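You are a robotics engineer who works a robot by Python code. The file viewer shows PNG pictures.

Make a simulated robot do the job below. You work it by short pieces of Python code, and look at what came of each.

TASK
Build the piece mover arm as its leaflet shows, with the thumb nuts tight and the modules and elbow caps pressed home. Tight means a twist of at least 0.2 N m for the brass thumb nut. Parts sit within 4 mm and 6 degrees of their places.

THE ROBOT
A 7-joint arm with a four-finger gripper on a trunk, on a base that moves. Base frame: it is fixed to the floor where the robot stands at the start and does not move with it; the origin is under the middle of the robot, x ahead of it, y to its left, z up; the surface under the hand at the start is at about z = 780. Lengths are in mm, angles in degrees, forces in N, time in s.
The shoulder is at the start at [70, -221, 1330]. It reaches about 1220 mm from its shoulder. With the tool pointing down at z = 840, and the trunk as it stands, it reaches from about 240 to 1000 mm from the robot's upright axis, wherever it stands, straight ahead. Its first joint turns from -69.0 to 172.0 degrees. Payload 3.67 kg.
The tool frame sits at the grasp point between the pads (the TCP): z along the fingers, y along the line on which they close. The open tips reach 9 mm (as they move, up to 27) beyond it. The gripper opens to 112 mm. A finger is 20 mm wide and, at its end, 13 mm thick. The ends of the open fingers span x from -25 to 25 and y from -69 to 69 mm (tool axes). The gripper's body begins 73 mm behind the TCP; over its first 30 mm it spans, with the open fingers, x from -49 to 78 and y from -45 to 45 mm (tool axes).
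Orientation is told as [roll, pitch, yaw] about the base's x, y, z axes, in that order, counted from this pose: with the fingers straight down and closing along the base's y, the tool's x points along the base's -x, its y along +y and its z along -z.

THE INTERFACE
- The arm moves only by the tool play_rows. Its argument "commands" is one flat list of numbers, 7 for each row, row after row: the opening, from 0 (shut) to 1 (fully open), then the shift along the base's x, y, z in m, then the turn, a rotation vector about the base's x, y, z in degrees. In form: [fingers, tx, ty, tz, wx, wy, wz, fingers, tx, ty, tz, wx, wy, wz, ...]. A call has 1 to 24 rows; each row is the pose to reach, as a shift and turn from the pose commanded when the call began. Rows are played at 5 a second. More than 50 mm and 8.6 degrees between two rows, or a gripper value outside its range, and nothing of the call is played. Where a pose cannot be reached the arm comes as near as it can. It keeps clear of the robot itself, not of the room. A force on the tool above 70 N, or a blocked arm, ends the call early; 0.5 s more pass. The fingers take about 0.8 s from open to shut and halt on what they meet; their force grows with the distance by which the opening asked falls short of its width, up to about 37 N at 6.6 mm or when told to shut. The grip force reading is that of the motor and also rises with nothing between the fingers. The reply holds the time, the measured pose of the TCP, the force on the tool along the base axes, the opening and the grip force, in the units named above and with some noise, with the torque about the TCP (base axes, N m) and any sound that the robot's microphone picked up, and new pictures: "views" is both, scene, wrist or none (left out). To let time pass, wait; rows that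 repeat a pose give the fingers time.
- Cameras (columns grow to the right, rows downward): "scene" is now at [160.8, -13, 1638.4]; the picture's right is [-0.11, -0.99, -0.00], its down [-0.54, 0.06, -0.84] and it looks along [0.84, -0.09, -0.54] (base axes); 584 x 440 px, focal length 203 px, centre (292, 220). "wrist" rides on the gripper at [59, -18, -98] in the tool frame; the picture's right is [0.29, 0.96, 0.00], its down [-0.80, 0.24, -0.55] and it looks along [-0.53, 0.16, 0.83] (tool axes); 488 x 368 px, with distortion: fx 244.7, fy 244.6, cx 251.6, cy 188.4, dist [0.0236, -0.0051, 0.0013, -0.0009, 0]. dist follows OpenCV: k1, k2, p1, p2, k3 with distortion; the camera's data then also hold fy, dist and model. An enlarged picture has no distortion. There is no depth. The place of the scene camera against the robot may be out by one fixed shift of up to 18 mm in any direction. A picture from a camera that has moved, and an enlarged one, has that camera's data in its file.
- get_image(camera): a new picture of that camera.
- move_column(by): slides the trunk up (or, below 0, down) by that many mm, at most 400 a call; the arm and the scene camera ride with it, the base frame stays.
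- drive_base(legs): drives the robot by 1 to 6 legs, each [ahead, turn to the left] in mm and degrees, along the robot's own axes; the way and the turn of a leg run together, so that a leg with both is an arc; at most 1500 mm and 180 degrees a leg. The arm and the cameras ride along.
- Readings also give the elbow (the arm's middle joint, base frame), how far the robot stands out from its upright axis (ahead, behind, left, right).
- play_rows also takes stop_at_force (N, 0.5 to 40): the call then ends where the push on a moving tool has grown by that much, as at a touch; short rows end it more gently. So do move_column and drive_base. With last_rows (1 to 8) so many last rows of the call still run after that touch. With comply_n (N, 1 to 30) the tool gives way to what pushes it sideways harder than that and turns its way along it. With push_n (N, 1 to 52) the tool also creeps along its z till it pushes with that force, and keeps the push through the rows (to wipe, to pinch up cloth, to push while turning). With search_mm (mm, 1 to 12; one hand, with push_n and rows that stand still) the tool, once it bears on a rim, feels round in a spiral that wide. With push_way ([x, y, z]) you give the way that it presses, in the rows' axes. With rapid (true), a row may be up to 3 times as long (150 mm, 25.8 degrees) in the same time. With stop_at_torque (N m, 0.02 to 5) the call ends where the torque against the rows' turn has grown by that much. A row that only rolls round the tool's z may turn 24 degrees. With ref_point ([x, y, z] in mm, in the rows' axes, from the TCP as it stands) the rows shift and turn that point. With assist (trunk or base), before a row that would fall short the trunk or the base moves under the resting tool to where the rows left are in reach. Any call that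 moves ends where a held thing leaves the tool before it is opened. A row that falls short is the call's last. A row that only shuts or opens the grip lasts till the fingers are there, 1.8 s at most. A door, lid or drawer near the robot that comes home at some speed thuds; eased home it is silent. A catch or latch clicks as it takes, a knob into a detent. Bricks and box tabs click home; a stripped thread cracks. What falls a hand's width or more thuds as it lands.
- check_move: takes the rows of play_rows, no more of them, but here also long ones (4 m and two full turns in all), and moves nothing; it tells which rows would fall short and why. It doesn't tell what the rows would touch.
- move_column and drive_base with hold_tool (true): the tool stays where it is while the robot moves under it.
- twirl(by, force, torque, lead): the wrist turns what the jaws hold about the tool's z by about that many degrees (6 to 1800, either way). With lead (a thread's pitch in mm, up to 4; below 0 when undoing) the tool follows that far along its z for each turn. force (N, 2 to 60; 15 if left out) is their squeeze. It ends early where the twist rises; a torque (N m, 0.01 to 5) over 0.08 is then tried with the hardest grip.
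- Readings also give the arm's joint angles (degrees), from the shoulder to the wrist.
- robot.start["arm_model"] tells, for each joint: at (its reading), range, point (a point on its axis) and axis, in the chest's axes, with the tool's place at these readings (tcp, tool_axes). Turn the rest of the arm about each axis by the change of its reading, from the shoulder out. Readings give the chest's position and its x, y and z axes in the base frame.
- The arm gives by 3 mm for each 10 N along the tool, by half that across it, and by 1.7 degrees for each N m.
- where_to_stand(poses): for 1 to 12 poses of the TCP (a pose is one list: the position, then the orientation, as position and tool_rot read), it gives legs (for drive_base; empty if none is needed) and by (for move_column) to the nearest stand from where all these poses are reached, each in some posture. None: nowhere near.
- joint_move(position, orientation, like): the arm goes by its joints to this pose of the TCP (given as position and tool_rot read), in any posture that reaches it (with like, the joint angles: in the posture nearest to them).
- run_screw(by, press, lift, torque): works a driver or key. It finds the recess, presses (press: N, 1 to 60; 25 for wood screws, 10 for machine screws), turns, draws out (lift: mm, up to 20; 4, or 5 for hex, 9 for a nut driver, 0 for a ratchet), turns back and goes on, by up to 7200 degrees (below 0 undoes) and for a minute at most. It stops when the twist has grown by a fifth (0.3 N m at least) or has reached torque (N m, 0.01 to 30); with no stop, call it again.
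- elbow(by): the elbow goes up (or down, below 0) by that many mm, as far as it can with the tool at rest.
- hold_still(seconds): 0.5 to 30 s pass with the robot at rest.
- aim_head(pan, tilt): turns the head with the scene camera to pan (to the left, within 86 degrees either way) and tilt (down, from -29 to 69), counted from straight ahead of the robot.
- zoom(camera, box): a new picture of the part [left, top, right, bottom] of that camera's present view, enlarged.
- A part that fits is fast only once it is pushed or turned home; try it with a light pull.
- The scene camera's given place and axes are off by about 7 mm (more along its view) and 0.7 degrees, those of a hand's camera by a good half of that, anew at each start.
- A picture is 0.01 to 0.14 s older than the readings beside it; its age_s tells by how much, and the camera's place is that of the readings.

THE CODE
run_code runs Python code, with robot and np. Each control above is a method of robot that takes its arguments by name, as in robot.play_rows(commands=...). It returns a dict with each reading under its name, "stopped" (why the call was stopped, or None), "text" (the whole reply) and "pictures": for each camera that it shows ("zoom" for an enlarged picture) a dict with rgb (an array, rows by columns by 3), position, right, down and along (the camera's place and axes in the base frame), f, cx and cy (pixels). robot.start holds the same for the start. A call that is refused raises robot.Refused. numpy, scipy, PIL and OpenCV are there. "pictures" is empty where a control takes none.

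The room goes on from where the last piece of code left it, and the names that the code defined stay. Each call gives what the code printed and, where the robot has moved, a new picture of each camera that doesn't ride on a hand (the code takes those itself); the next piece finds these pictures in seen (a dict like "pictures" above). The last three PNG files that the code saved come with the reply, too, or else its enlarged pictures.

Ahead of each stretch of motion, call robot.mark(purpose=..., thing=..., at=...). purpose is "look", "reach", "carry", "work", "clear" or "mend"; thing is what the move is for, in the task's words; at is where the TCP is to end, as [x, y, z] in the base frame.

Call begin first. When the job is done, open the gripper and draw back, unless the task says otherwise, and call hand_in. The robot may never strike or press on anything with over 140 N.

Request:
begin()

```text
The code runs in /workdir/runs/start0.
t: 0.0
position: [453.5, -616.4, 1059.0]
tool_rot: [0.0, 0.0, 0.0]
contact_force: [0.4, -0.5, -0.1]
wrist_torque: [0.0, 0.0, 0.01]
opening: 112.1
gripper_force: 0.0
joint angles: [146.8, 21.2, -41.5, 121.7, 21.5, -21.7, -65.2]
elbow: [353.1, -433.4, 1715.1]
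trunk travel left (down, up): [-778.0, 62.0]
robot x, y, heading: [-4.2, 2.7, -0.1]
stands out: [516.0, 280.0, 300.0, 695.0]
chest position: [-1.3, -0.9, 1329.5]
chest axes: [[1.0, 0.0, -0.0002], [0.0, 1.0, 0.0006], [0.0002, -0.0006, 1.0]]
head pan, tilt: [-6.2, 32.8]
at 0 s; pictures: scene
```

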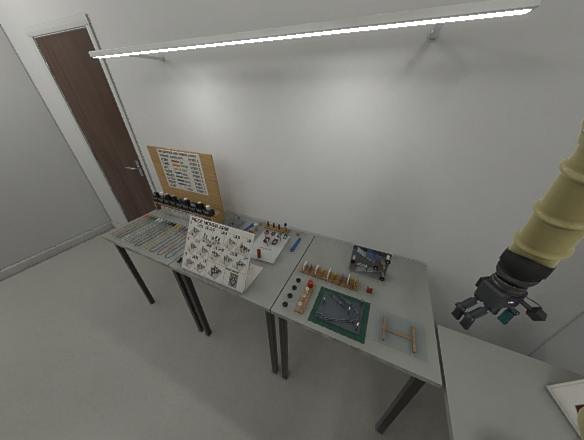

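```python
print(robot.start.keys())
print({k:v for k,v in robot.start['pictures']['scene'].items() if k!='rgb'})
print(robot.start['arm_model'])
r=robot.zoom(camera='scene',box=[175,205,275,295])
print(r['text']); print(r['pictures']['zoom']['rgb'].shape)
r=robot.zoom(camera='scene',box=[270,240,430,360])
r=robot.zoom(camera='scene',box=[130,140,240,220])
```

```text
dict_keys(['stopped', 'text', 't', 'position', 'tool_rot', 'contact_force', 'wrist_torque', 'opening', 'gripper_force', 'joint angles', 'elbow', 'trunk travel left (down, up)', 'robot x, y, heading', 'stands out', 'chest position', 'chest axes', 'head pan, tilt', 'pictures', 'arm_model'])
{'position': array([ 160.8,  -13. , 1638.4]), 'right': array([-1.085e-01, -9.941e-01, -6.000e-04]), 'down': array([-0.5381,  0.0592, -0.8408]), 'along': array([ 0.8358, -0.0909, -0.5414]), 'f': 202.8, 'cx': 292.0, 'cy': 220.0, 'age_s': 0.052}
{'at': [146.83, 21.16, -41.46, 121.66, 21.51, -21.72, -65.23], 'range': [[-66.0, 170.0], [-23.0, 147.0], [-147.0, 147.0], [2.0, 144.0], [-164.0, 164.0], [-115.0, 115.0], [-172.0, 172.0]], 'point': [[69.8, -135.4, 0.2], [69.8, -220.7, 0.2], [149.3, -277.0, 122.0], [353.2, -430.8, 384.0], [402.4, -505.6, 254.0], [453.0, -615.4, -49.2], [453.0, -615.5, -104.2]], 'axis': [[0.0, -1.0, 0.0006], [0.8372, -0.0003, -0.5469], [0.51, -0.3606, 0.7809], [0.7022, 0.6988, -0.136], [0.1551, -0.3366, -0.9288], [-0.9081, -0.4187, 0.0001], [0.0002, -0.0006, -1.0]], 'slides': [False, False, False, False, False, False, False], 'tcp': [453.0, -615.6, -270.7], 'tool_axes': [[-1.0, 0.0002, -0.0002], [0.0002, 1.0, -0.0006], [0.0002, -0.0006, -1.0]]}
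4.89 times; it has an f, cx and cy of its own
(440, 584, 3)
at 0 s; pictures: 002_zoom.png, 003_zoom.png, 004_zoom.png
```

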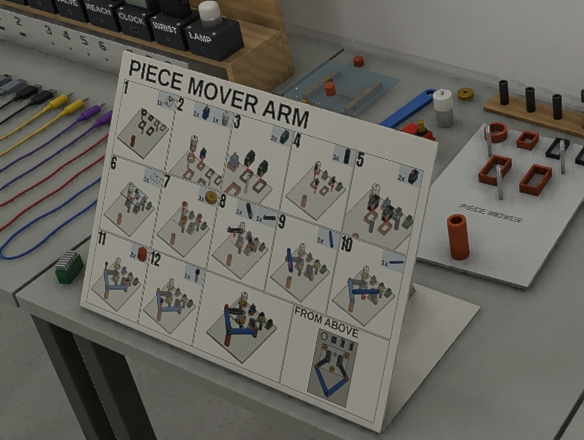

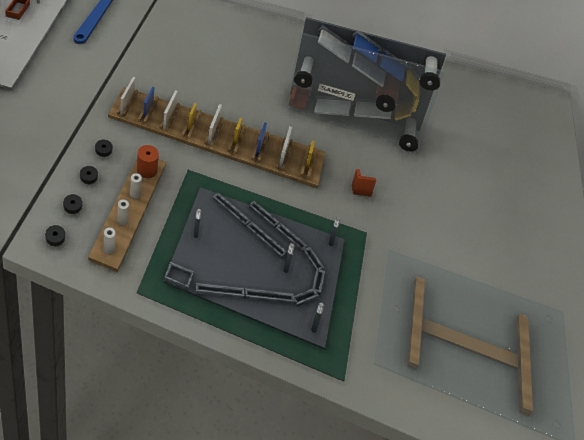

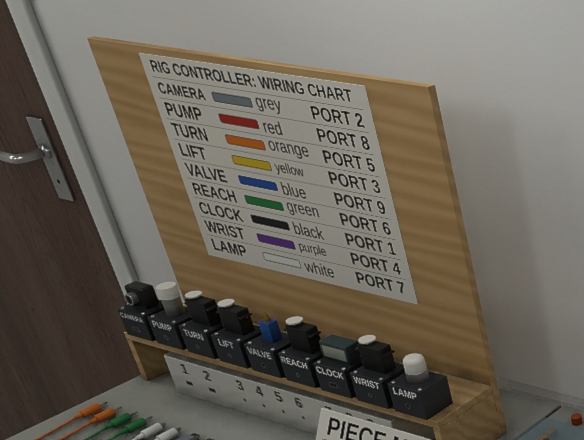

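```python
r=robot.zoom(camera='scene',box=[220,205,310,273])
r=robot.zoom(camera='scene',box=[180,212,230,262])
r=robot.zoom(camera='scene',box=[205,240,255,295])
```

```text
at 0 s; pictures: 005_zoom.png, 006_zoom.png, 007_zoom.png
```

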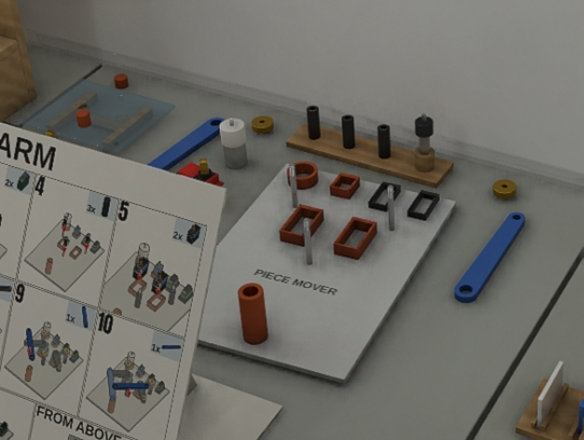

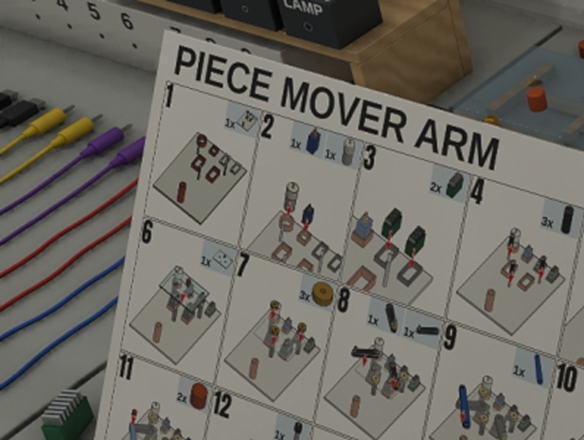

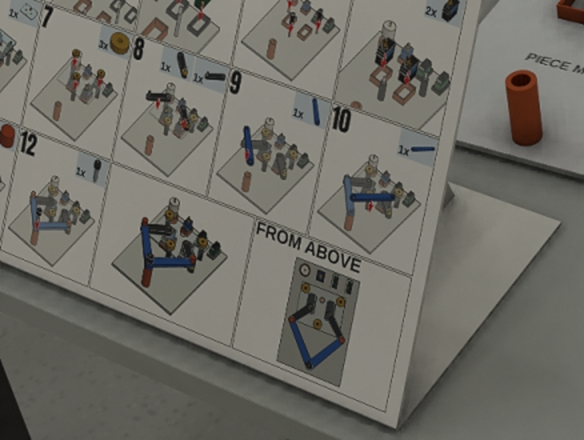

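```python
import numpy as np, cv2
from PIL import Image
np.set_printoptions(precision=1,suppress=True)
def ray(p,u,v):
    if 'dist' in p and p['dist'] is not None:
        K=np.array([[p['f'],0,p['cx']],[0,p.get('fy',p['f']),p['cy']],[0,0,1.]])
        x,y=cv2.undistortPoints(np.array([[[u,v]]],float),K,np.array(p['dist'],float))[0,0]
    else:
        x=(u-p['cx'])/p['f']; y=(v-p['cy'])/p.get('fy',p['f'])
    d=np.array(p['along'])+x*np.array(p['right'])+y*np.array(p['down'])
    return np.array(p['position'],float),d/np.linalg.norm(d)
def onz(p,u,v,z):
    o,d=ray(p,u,v); return o+d*(z-o[2])/d[2]
P0=robot.start['pictures']['scene']
for n,(u,v) in dict(t2FL=(178,270),t2FR=(270,311),t3FL=(272,313),t3FR=(442,387),t3BR=(427,263),t2BR=(314,235),t1FL=(102,237),plateFR=(273,264),plateBR=(290,236),plateBL=(265,230),leafBL=(182,268),leafBR=(242,293),leafFoot=(263,268),t4=(438,326),t4b=(447,440)).items():
    print(n,onz(P0,u,v,780))
for n,(u,v) in dict(legA=(207,335),legB=(274,373),legC=(284,378),legD=(379,432),legE=(152,303)).items():
    print(n,onz(P0,u,v,0))
```

```text
t2FL [1037.3  540.5  780. ]
t2FR [727.2  27.7 780. ]
t3FL [716.2  18.8 780. ]
t3FR [ 378.1 -553.7  780. ]
t3BR [ 935.  -895.3  780. ]
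t2BR [1276.  -289.4  780. ]
t1FL [1413.8 1174.1  780. ]
plateFR [1025.7    4.9  780. ]
plateBR [1282.9 -120.9  780. ]
plateBL [1374.1   52.4  780. ]
leafBL [1050.8  523.2  780. ]
leafBR [841.1 165.5 780. ]
leafFoot [1000.2   62.7  780. ]
t4 [ 577.6 -691.5  780. ]
t4b [ 260.7 -477.3  780. ]
legA [1088.1  565.4   -0. ]
legB [773.2  45.5   0. ]
legC [737.1 -20.6   0. ]
legD [ 422.3 -538.3    0. ]
legE [1438.9 1133.9    0. ]
at 0 s; pictures: none, as the robot has not moved
```

```python
n_=np.array([0.858,-0.514,0]); t_=np.array([0.514,0.858,0])
def onplane(p,u,v,n,d):
    o,r=ray(p,u,v); return o+r*(d-n@o)/(n@r)
for uv in [(433,36),(163,60)]:
    q=onplane(P0,*uv,n_,1260); print(q, q@t_)
for uv in [(436,24),(530,10),(92,55)]:
    for d in (900,1000,1100):
        q=onplane(P0,*uv,n_,d); print(uv,d,q, q@t_)
# leaflet top
for uv in [(190,215),(254,234)]:
    for d in (700,750,800):
        q=onplane(P0,*uv,n_,d); print(uv,d,q, q@t_)
r=robot.zoom(camera='scene',box=[420,260,584,440])
r=robot.zoom(camera='scene',box=[60,200,400,440])
```

```text
[1088.7 -634.1 1802.7] 15.520027386520905
[1833.7  609.6 1792.4] 1465.5699825660763
(436, 24) 900 [ 789.6 -432.9 1771.5] 34.418480423284095
(436, 24) 1000 [ 872.9 -488.5 1789.2] 29.509677744278097
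(436, 24) 1100 [ 956.1 -544.1 1806.8] 24.600875065271982
(530, 10) 900 [ 702.8 -577.8 1779.1] -134.49509651623757
(530, 10) 1000 [ 774.6 -652.6 1797.7] -161.7661443986062
(530, 10) 1100 [ 846.3 -727.3 1816.4] -189.037192280975
(92, 55) 900 [1547.3  831.9 1782.3] 1509.1097485982027
(92, 55) 1000 [1730.9  943.8 1801.3] 1699.43337386069
(92, 55) 1100 [1914.4 1055.6 1820.4] 1889.7569991231771
(190, 215) 700 [1047.8  387.1 1127.6] 870.6810583285775
(190, 215) 750 [1127.6  423.1 1081.7] 942.6340209497869
(190, 215) 800 [1207.5  459.2 1035.7] 1014.5869835709965
(254, 234) 700 [ 858.8   71.8 1127.6] 503.02700974963943
(254, 234) 750 [ 921.7   79.4 1081.6] 541.8789559535975
(254, 234) 800 [ 984.5   87.  1035.6] 580.7309021575553
at 0 s; pictures: 008_zoom.png, 009_zoom.png
```

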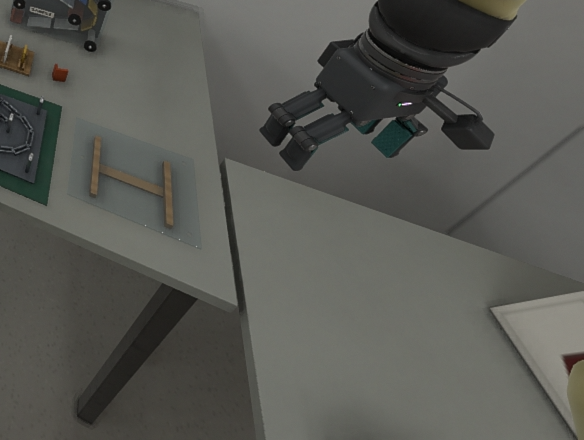

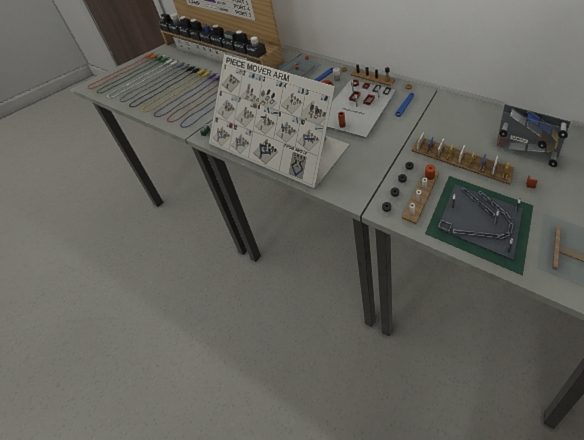

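```python
def zp(box,u,v,W=584,H=440):
    s=max((box[2]-box[0])/W,(box[3]-box[1])/H)
    cx=(box[0]+box[2])/2; cy=(box[1]+box[3])/2
    return cx+(u-W/2)*s, cy+(v-H/2)*s
box=[220,205,310,273]
for n,(u,v) in dict(cap1=(121,84),cap2=(83,122),nut=(262,127),pump=(234,165),nut2=(504,191),link_a=(517,219),link_b=(465,294),rackL=(290,140),rackR=(452,172),tube=(255,338),plFR=(343,381),plBR=(455,205),plBL=(293,165)).items():
    q=onz(P0,*zp(box,u,v),780); print(n,q,round(q@n_),round(q@t_))
q=onz(P0,*zp([175,205,275,295],68,275),780); print('green',q,q@n_,q@t_)
def W(n,t,z): return list(n*n_+t*t_+np.array([0,0,z]))
poses=[W(n,t,z)+[0,0,-31] for n,t,z in [(1220,1000,800),(1220,430,800),(880,430,800),(900,1000,800),(1020,640,800),(1020,640,950),(660,1020,800)]]
print(robot.where_to_stand(poses=poses)['text'])
```

```text
cap1 [1561.9  261.5  780. ] 1206 1027
cap2 [1481.5  296.5  780. ] 1119 1016
nut [1448.    87.4  780. ] 1197 819
pump [1374.9  116.8  780. ] 1120 807
nut2 [1294. -177.  780.] 1201 513
link_a [1243.8 -184.1  780. ] 1162 481
link_b [1131.8 -116.8  780. ] 1031 482
rackL [1417.5   54.8  780. ] 1188 776
rackR [1335.  -124.2  780. ] 1209 580
tube [1091.8   86.1  780. ] 892 635
plFR [1026.7    5.5  780. ] 878 532
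plBR [1275.  -121.5  780. ] 1156 551
plBL [1367.7   51.2  780. ] 1147 747
green [1109.2  558.6  780. ] 664.5393468141336 1049.3737164624067
legs: [[0.0, 26.6], [838.5, 0.0], [0.0, -26.6]]
by: 0.0
at 0 s; pictures: scene
```

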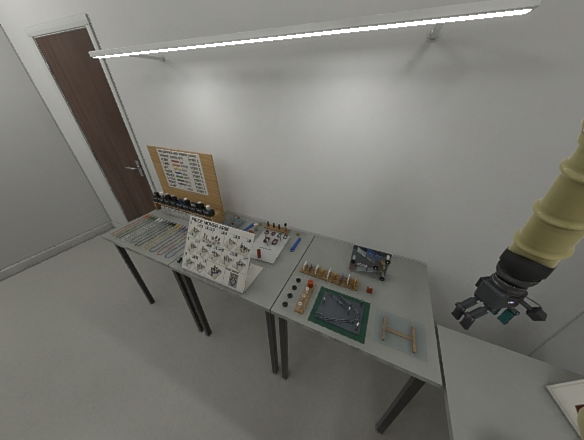

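```python
robot.mark(purpose='look',thing='floor and side table beside the base',at=[453.5,-616.4,1059])
r=robot.aim_head(pan=-45,tilt=65)
print(r['text'])
P1=r['pictures']['scene']
```

```text
t: 1.4
position: [453.5, -616.8, 1059.3]
tool_rot: [0.1, 0.0, 0.0]
contact_force: [-0.3, -0.4, -0.1]
wrist_torque: [0.01, 0.0, 0.03]
opening: 112.1
gripper_force: 0.1
joint angles: [146.9, 21.2, -41.5, 121.6, 21.5, -21.8, -65.2]
elbow: [353.1, -433.4, 1715.1]
trunk travel left (down, up): [-778.0, 62.0]
robot x, y, heading: [-4.2, 2.7, -0.1]
stands out: [516.0, 280.0, 300.0, 696.0]
chest position: [-1.3, -0.9, 1329.5]
chest axes: [[1.0, 0.0, -0.0002], [0.0, 1.0, 0.0006], [0.0002, -0.0006, 1.0]]
head pan, tilt: [-45.0, 65.0]
at 1 s; pictures: scene
```

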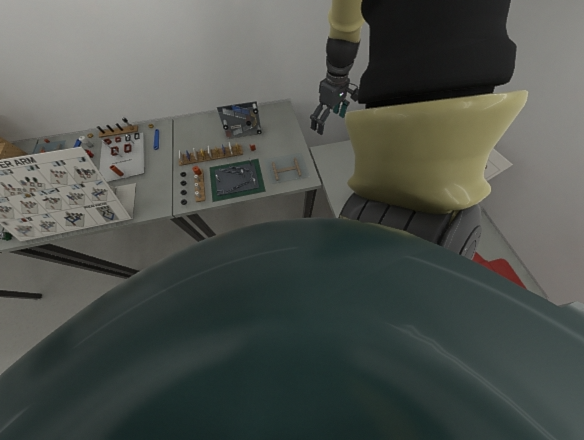

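```python
for uv in [(310,147),(335,217),(320,186),(172,215),(290,100),(525,285),(485,228),(560,305),(584,300),(0,250)]:
    q=onz(P1,*uv,780); print(uv,q,round(q@n_),round(q@t_))
r=robot.zoom(camera='scene',box=[430,120,584,320])
r=robot.zoom(camera='scene',box=[0,100,180,260])
```

```text
(310, 147) [ 599.7 -683.8  780. ] 866 -278
(335, 217) [ 242.9 -461.5  780. ] 446 -271
(320, 186) [ 398.7 -537.1  780. ] 618 -256
(172, 215) [760.2  42.  780. ] 631 427
(290, 100) [ 941.9 -874.7  780. ] 1258 -266
(525, 285) [-454.4 -751.8  780. ] -3 -879
(485, 228) [-247.1 -877.3  780. ] 239 -880
(560, 305) [-570.7 -768.6  780. ] -95 -953
(584, 300) [-628.1 -850.2  780. ] -102 -1052
(0, 250) [1117.4  625.9  780. ] 637 1111
at 1 s; pictures: 014_zoom.png, 015_zoom.png
```

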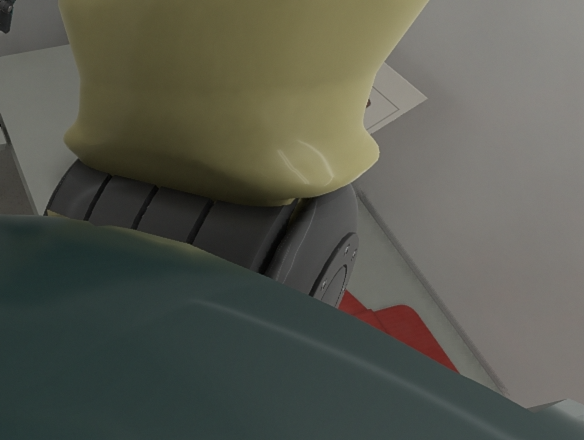

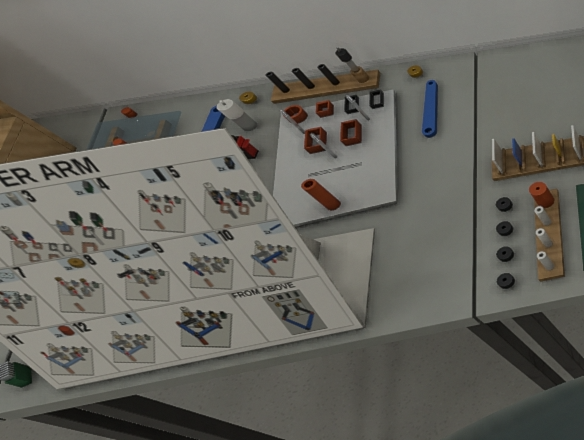

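```python
robot.mark(purpose='reach',thing='the piece mover kit (drive to the table, hand above the leaflet)',at=[760,-190,1190])
rows=[]
for s in (0.02,0.055,0.09,0.12,0.13): rows+=[1,0,0,s,0,0,0]
r=robot.play_rows(commands=rows); print(r['position'],r['elbow'],r['stopped'])
r=robot.aim_head(pan=-5,tilt=45)
r=robot.drive_base(legs=[[250,59],[490,0],[290,-90]])
print(r['text'])
```

```text
[452.6, -616.8, 1189.8] [301.3, -344.0, 1779.0] None
t: 14.4
position: [758.2, -166.9, 1189.2]
tool_rot: [0.1, -0.1, -33.1]
contact_force: [-0.5, 0.5, 0.6]
wrist_torque: [-0.01, 0.0, 0.01]
opening: 112.1
gripper_force: 0.0
joint angles: [155.5, 11.0, -47.5, 121.1, 18.9, -35.9, -63.0]
elbow: [779.3, 138.7, 1781.0]
trunk travel left (down, up): [-778.0, 62.0]
robot x, y, heading: [716.1, 594.2, -33.0]
stands out: [517.0, 280.0, 300.0, 696.0]
chest position: [713.2, 596.2, 1330.6]
chest axes: [[0.8388, -0.5445, -0.0001], [0.5445, 0.8388, 0.0006], [-0.0003, -0.0005, 1.0]]
head pan, tilt: [-5.1, 45.0]
cut short: leg 3
at 14 s; pictures: scene
```

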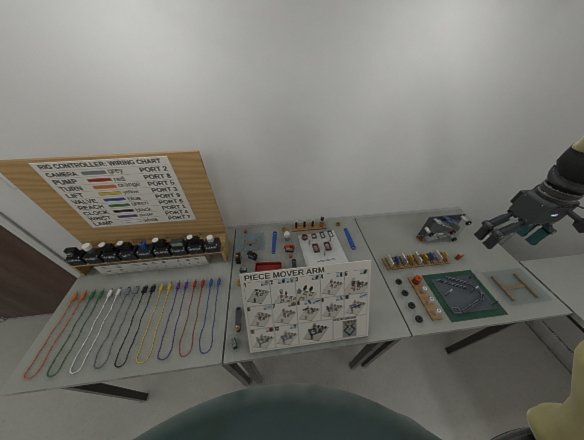

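```python
print(r['stopped'], {k:v for k,v in r.items() if k not in ('pictures','text')})
def Z(box,cam='scene',name=None,scale=2):
    r=robot.zoom(camera=cam,box=box); p=r['pictures']['zoom']
    if name:
        im=Image.fromarray(p['rgb']); im=im.resize((im.width*scale,im.height*scale),Image.LANCZOS); im.save(name)
    return p
a=Z([236,258,376,358],name='a.png')
b=Z([225,210,365,280],name='b.png')
c=Z([205,265,295,365],name='c.png')
```

```text
None {'stopped': None, 't': 14.4, 'position': [758.2, -166.9, 1189.2], 'tool_rot': [0.1, -0.1, -33.1], 'contact_force': [-0.5, 0.5, 0.6], 'wrist_torque': [-0.01, 0.0, 0.01], 'opening': 112.1, 'gripper_force': 0.0, 'joint angles': [155.5, 11.0, -47.5, 121.1, 18.9, -35.9, -63.0], 'elbow': [779.3, 138.7, 1781.0], 'trunk travel left (down, up)': [-778.0, 62.0], 'robot x, y, heading': [716.1, 594.2, -33.0], 'stands out': [517.0, 280.0, 300.0, 696.0], 'chest position': [713.2, 596.2, 1330.6], 'chest axes': [[0.8388, -0.5445, -0.0001], [0.5445, 0.8388, 0.0006], [-0.0003, -0.0005, 1.0]], 'head pan, tilt': [-5.1, 45.0], 'cut short': 'leg 3'}
at 14 s; pictures: a.png, b.png, c.png
```

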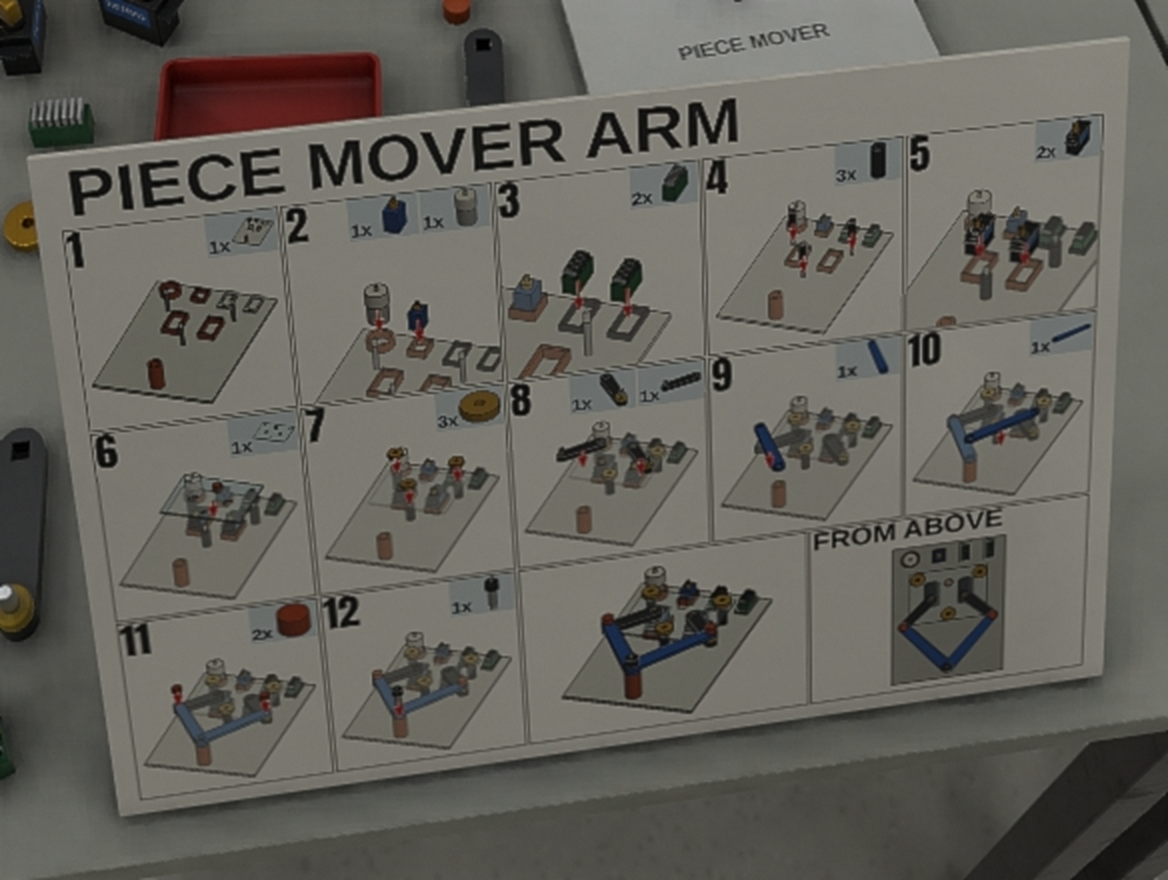

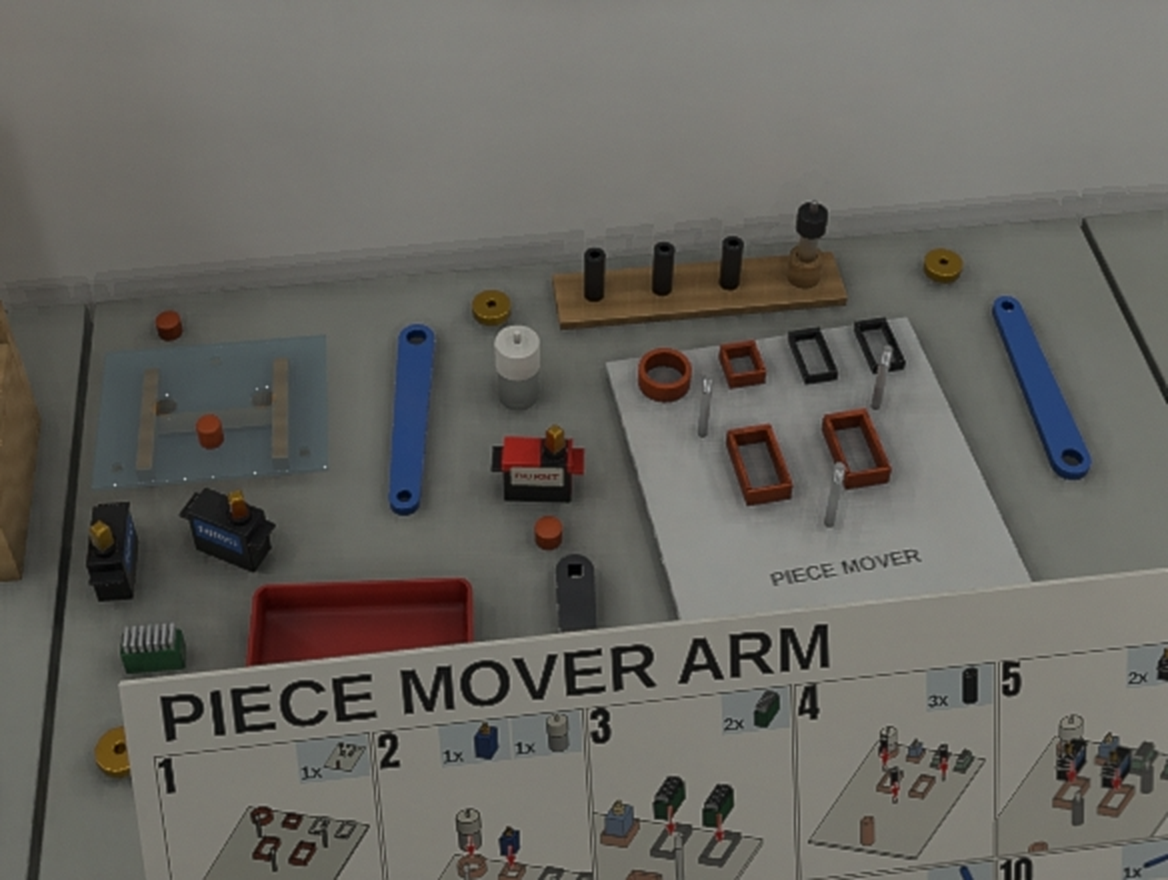

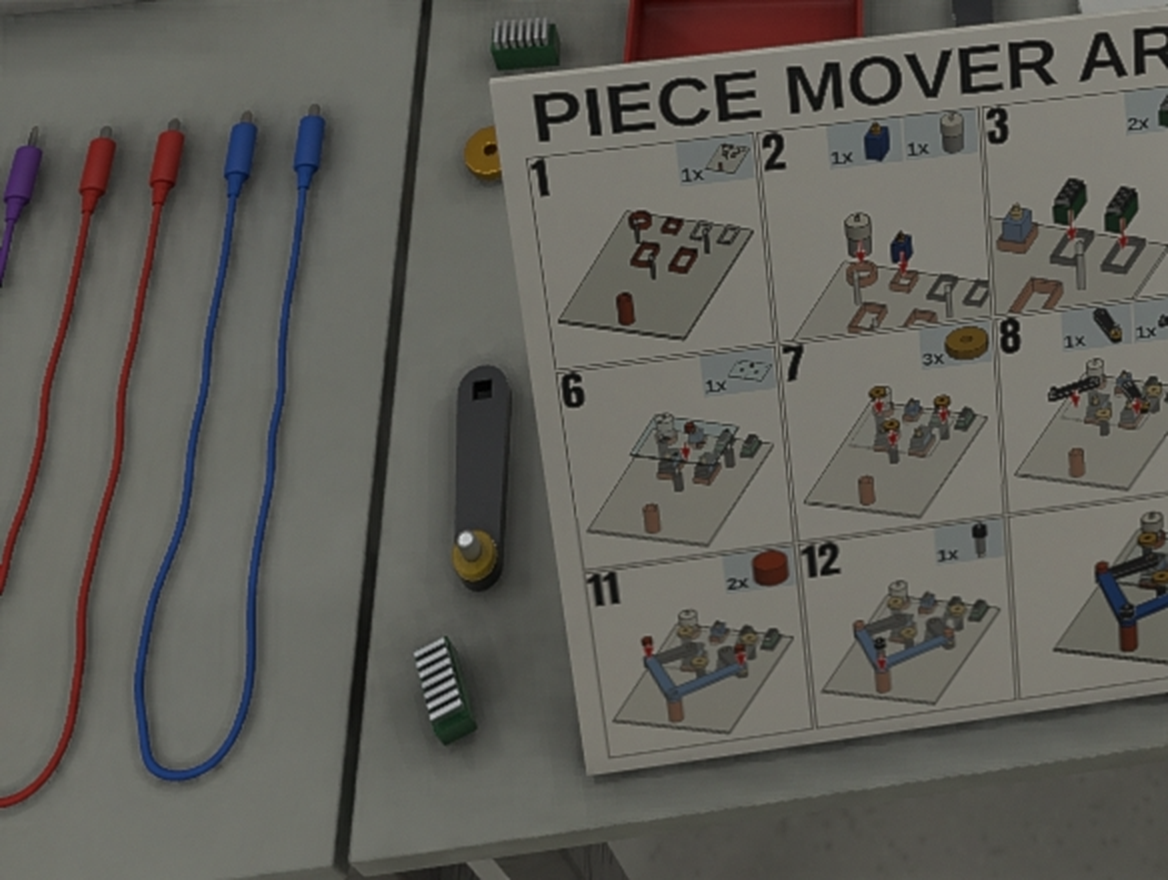

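```python
def ZC(u,v,name,w=48,cam='scene',scale=2):
    h=w*0.75
    return Z([u-w/2,v-h/2,u+w/2,v+h/2],cam,name,scale)
def lp(u,v): return zp([236,258,376,358],u/2,v/2)
ZC(*lp(480,290),'a.png',w=56)
ZC(*lp(900,225),'b.png',w=56)
ZC(*lp(300,490),'c.png',w=56)
print(lp(480,290))
```

```text
(293.5342465753425, 290.02054794520546)
at 14 s; pictures: a.png, b.png, c.png
```

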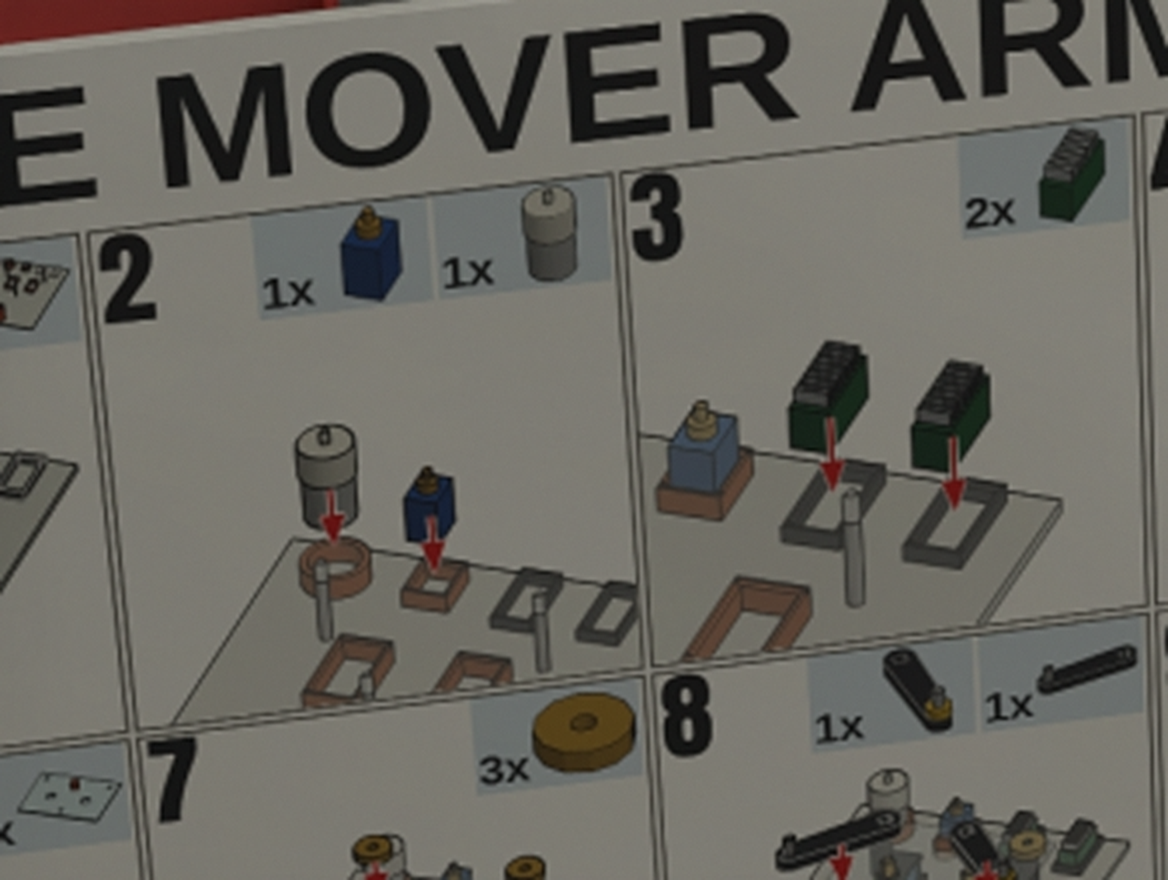

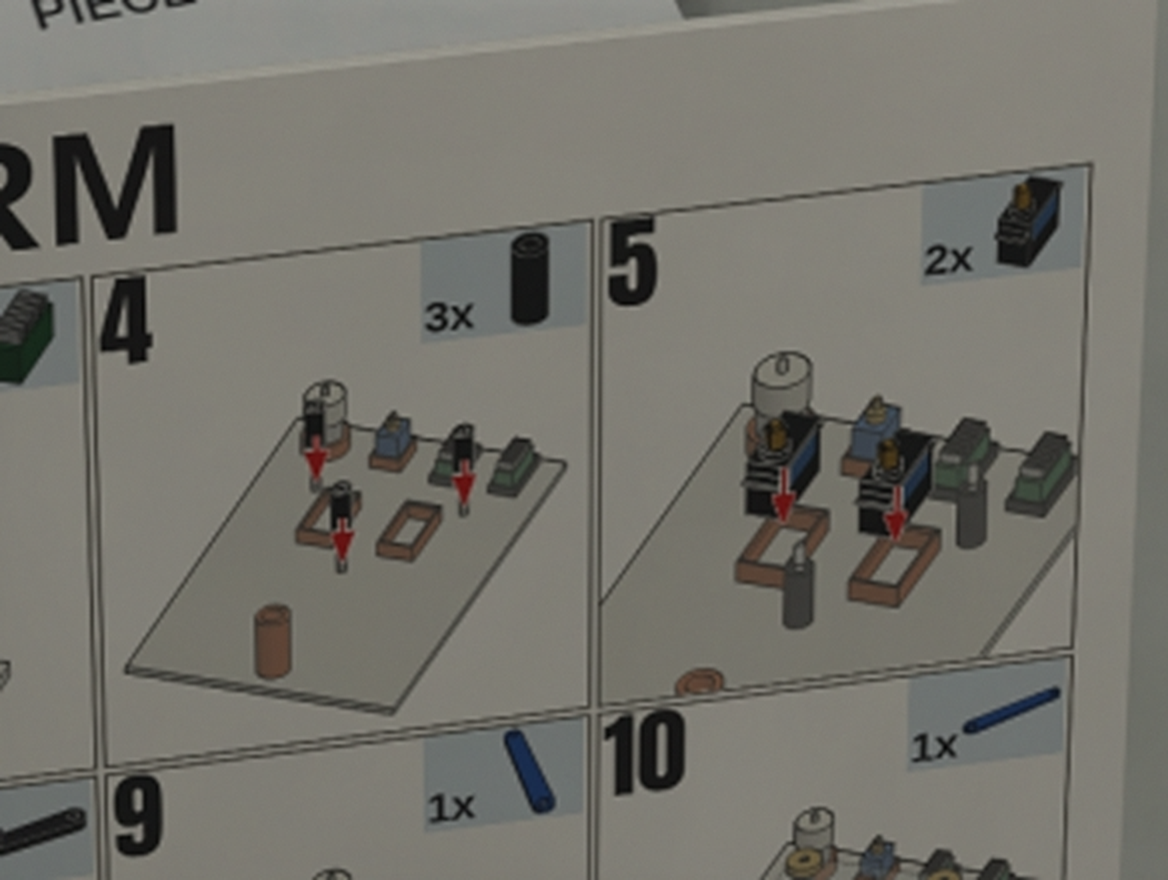

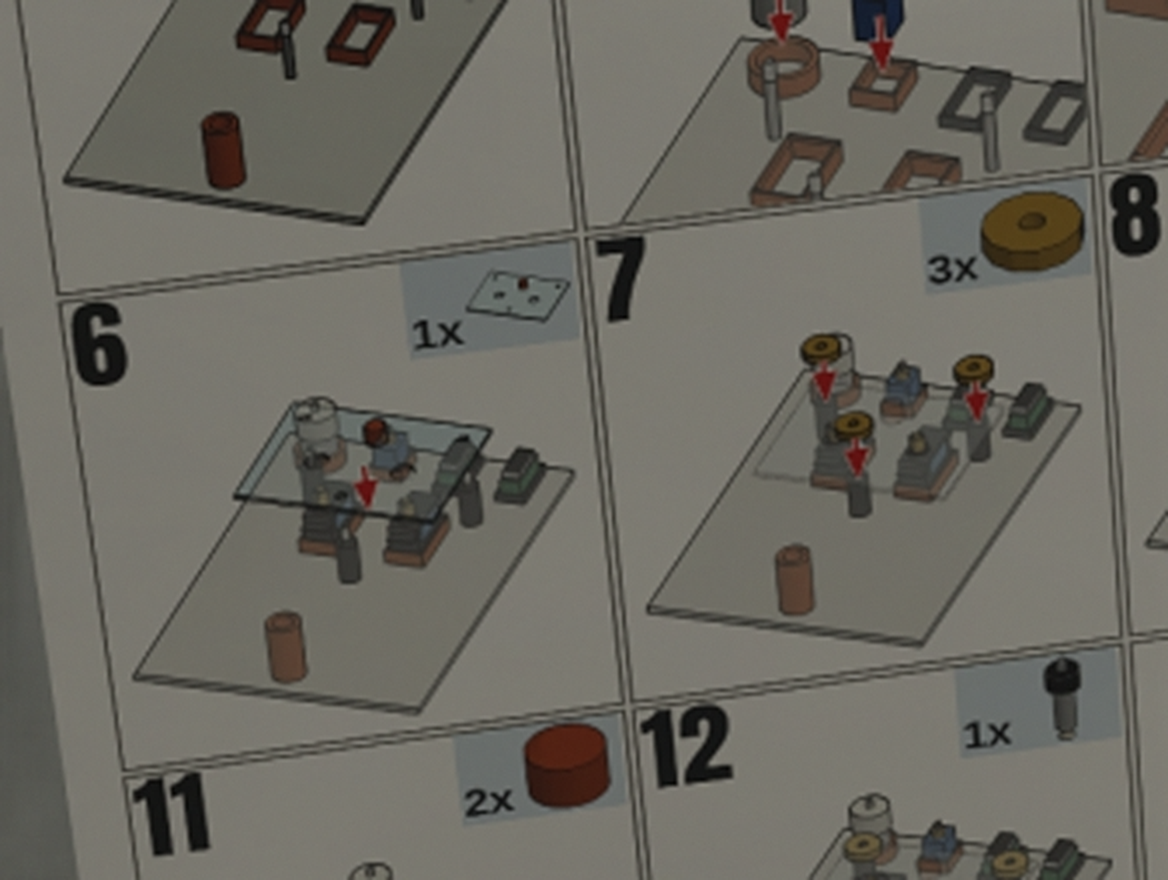

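```python
ZC(*lp(710,450),'a.png',w=56)
ZC(*lp(930,520),'b.png',w=64)
ZC(*lp(450,670),'c.png',w=84)
```

```text
at 14 s; pictures: a.png, b.png, c.png
```

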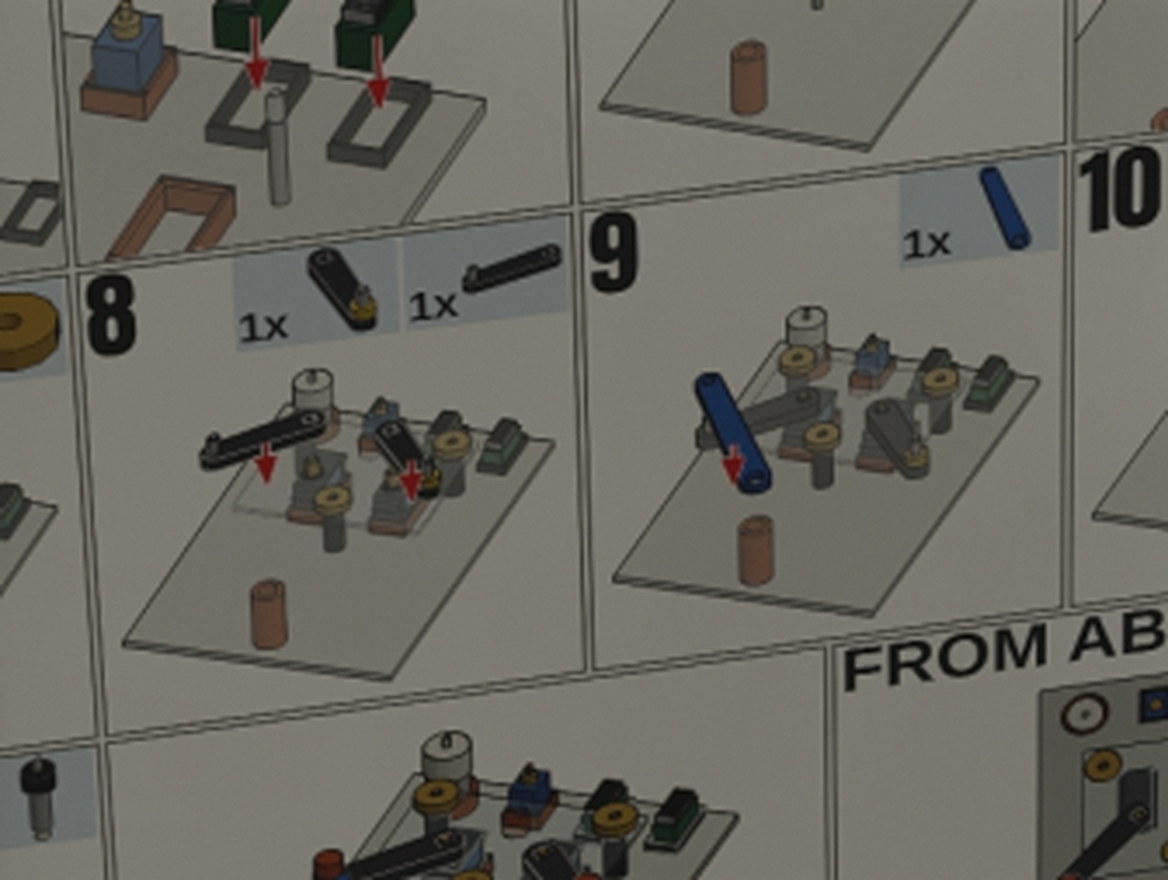

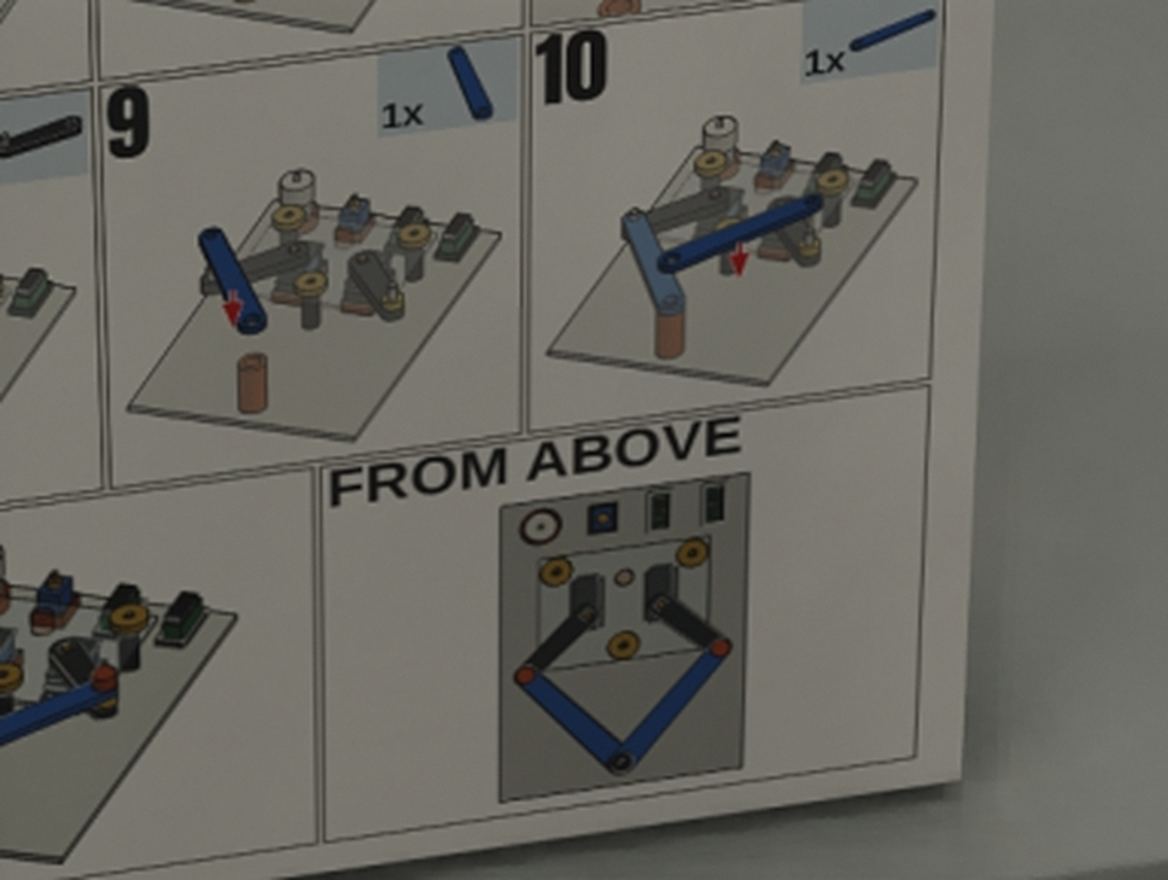

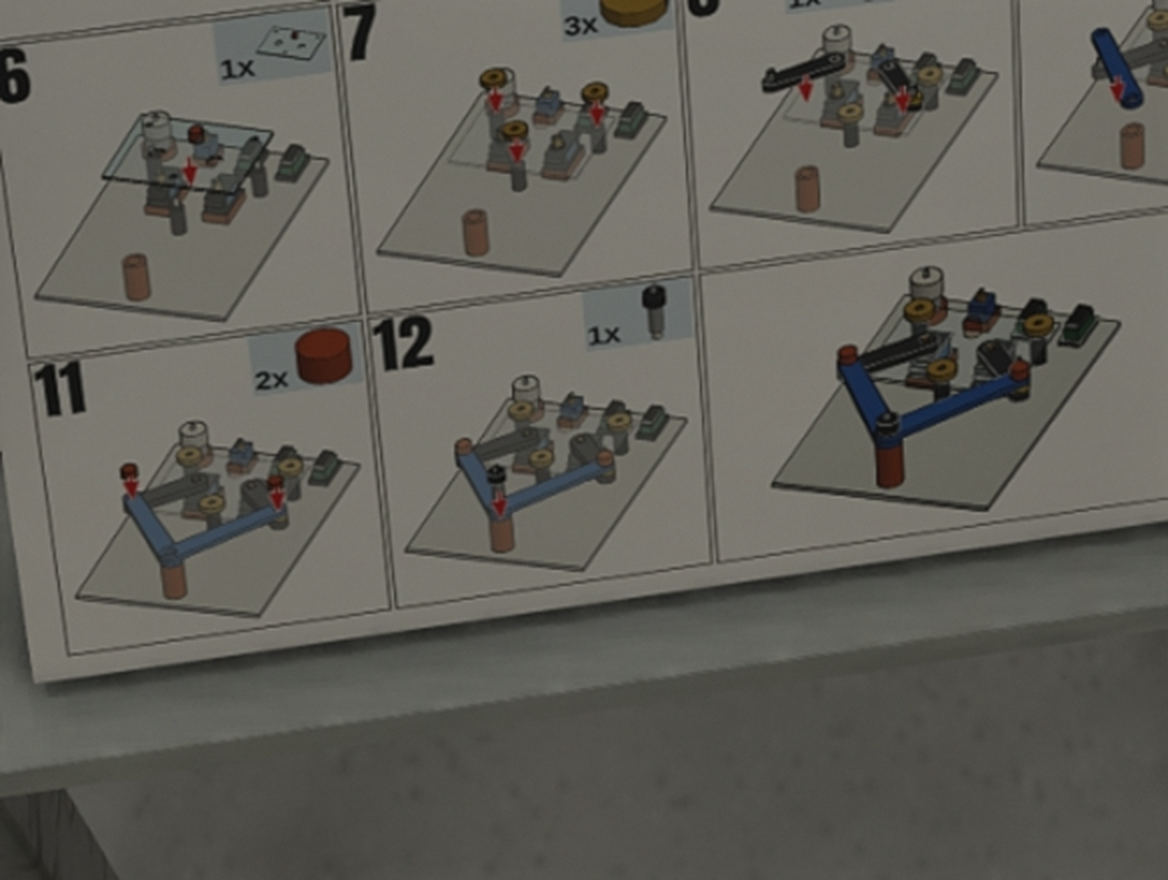

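```python
def kp(u,v): return zp([225,210,365,280],u/2,v/2)
print(Z([225,210,365,280])['f'])
SA=ZC(*kp(770,380),'a.png',w=56)
SB=ZC(*kp(230,500),'b.png',w=56)
SC=ZC(*kp(520,460),'c.png',w=56)
print({k:v for k,v in SA.items() if k!='rgb'})
```

```text
845.8
{'position': array([ 834.2,  507.7, 1615.5]), 'right': array([-0.6, -0.8, -0. ]), 'down': array([-0.6,  0.4, -0.7]), 'along': array([ 0.6, -0.4, -0.7]), 'f': 2114.6, 'cx': 28.2, 'cy': 34.4, 'age_s': 0.034}
at 14 s; pictures: a.png, b.png, c.png
```

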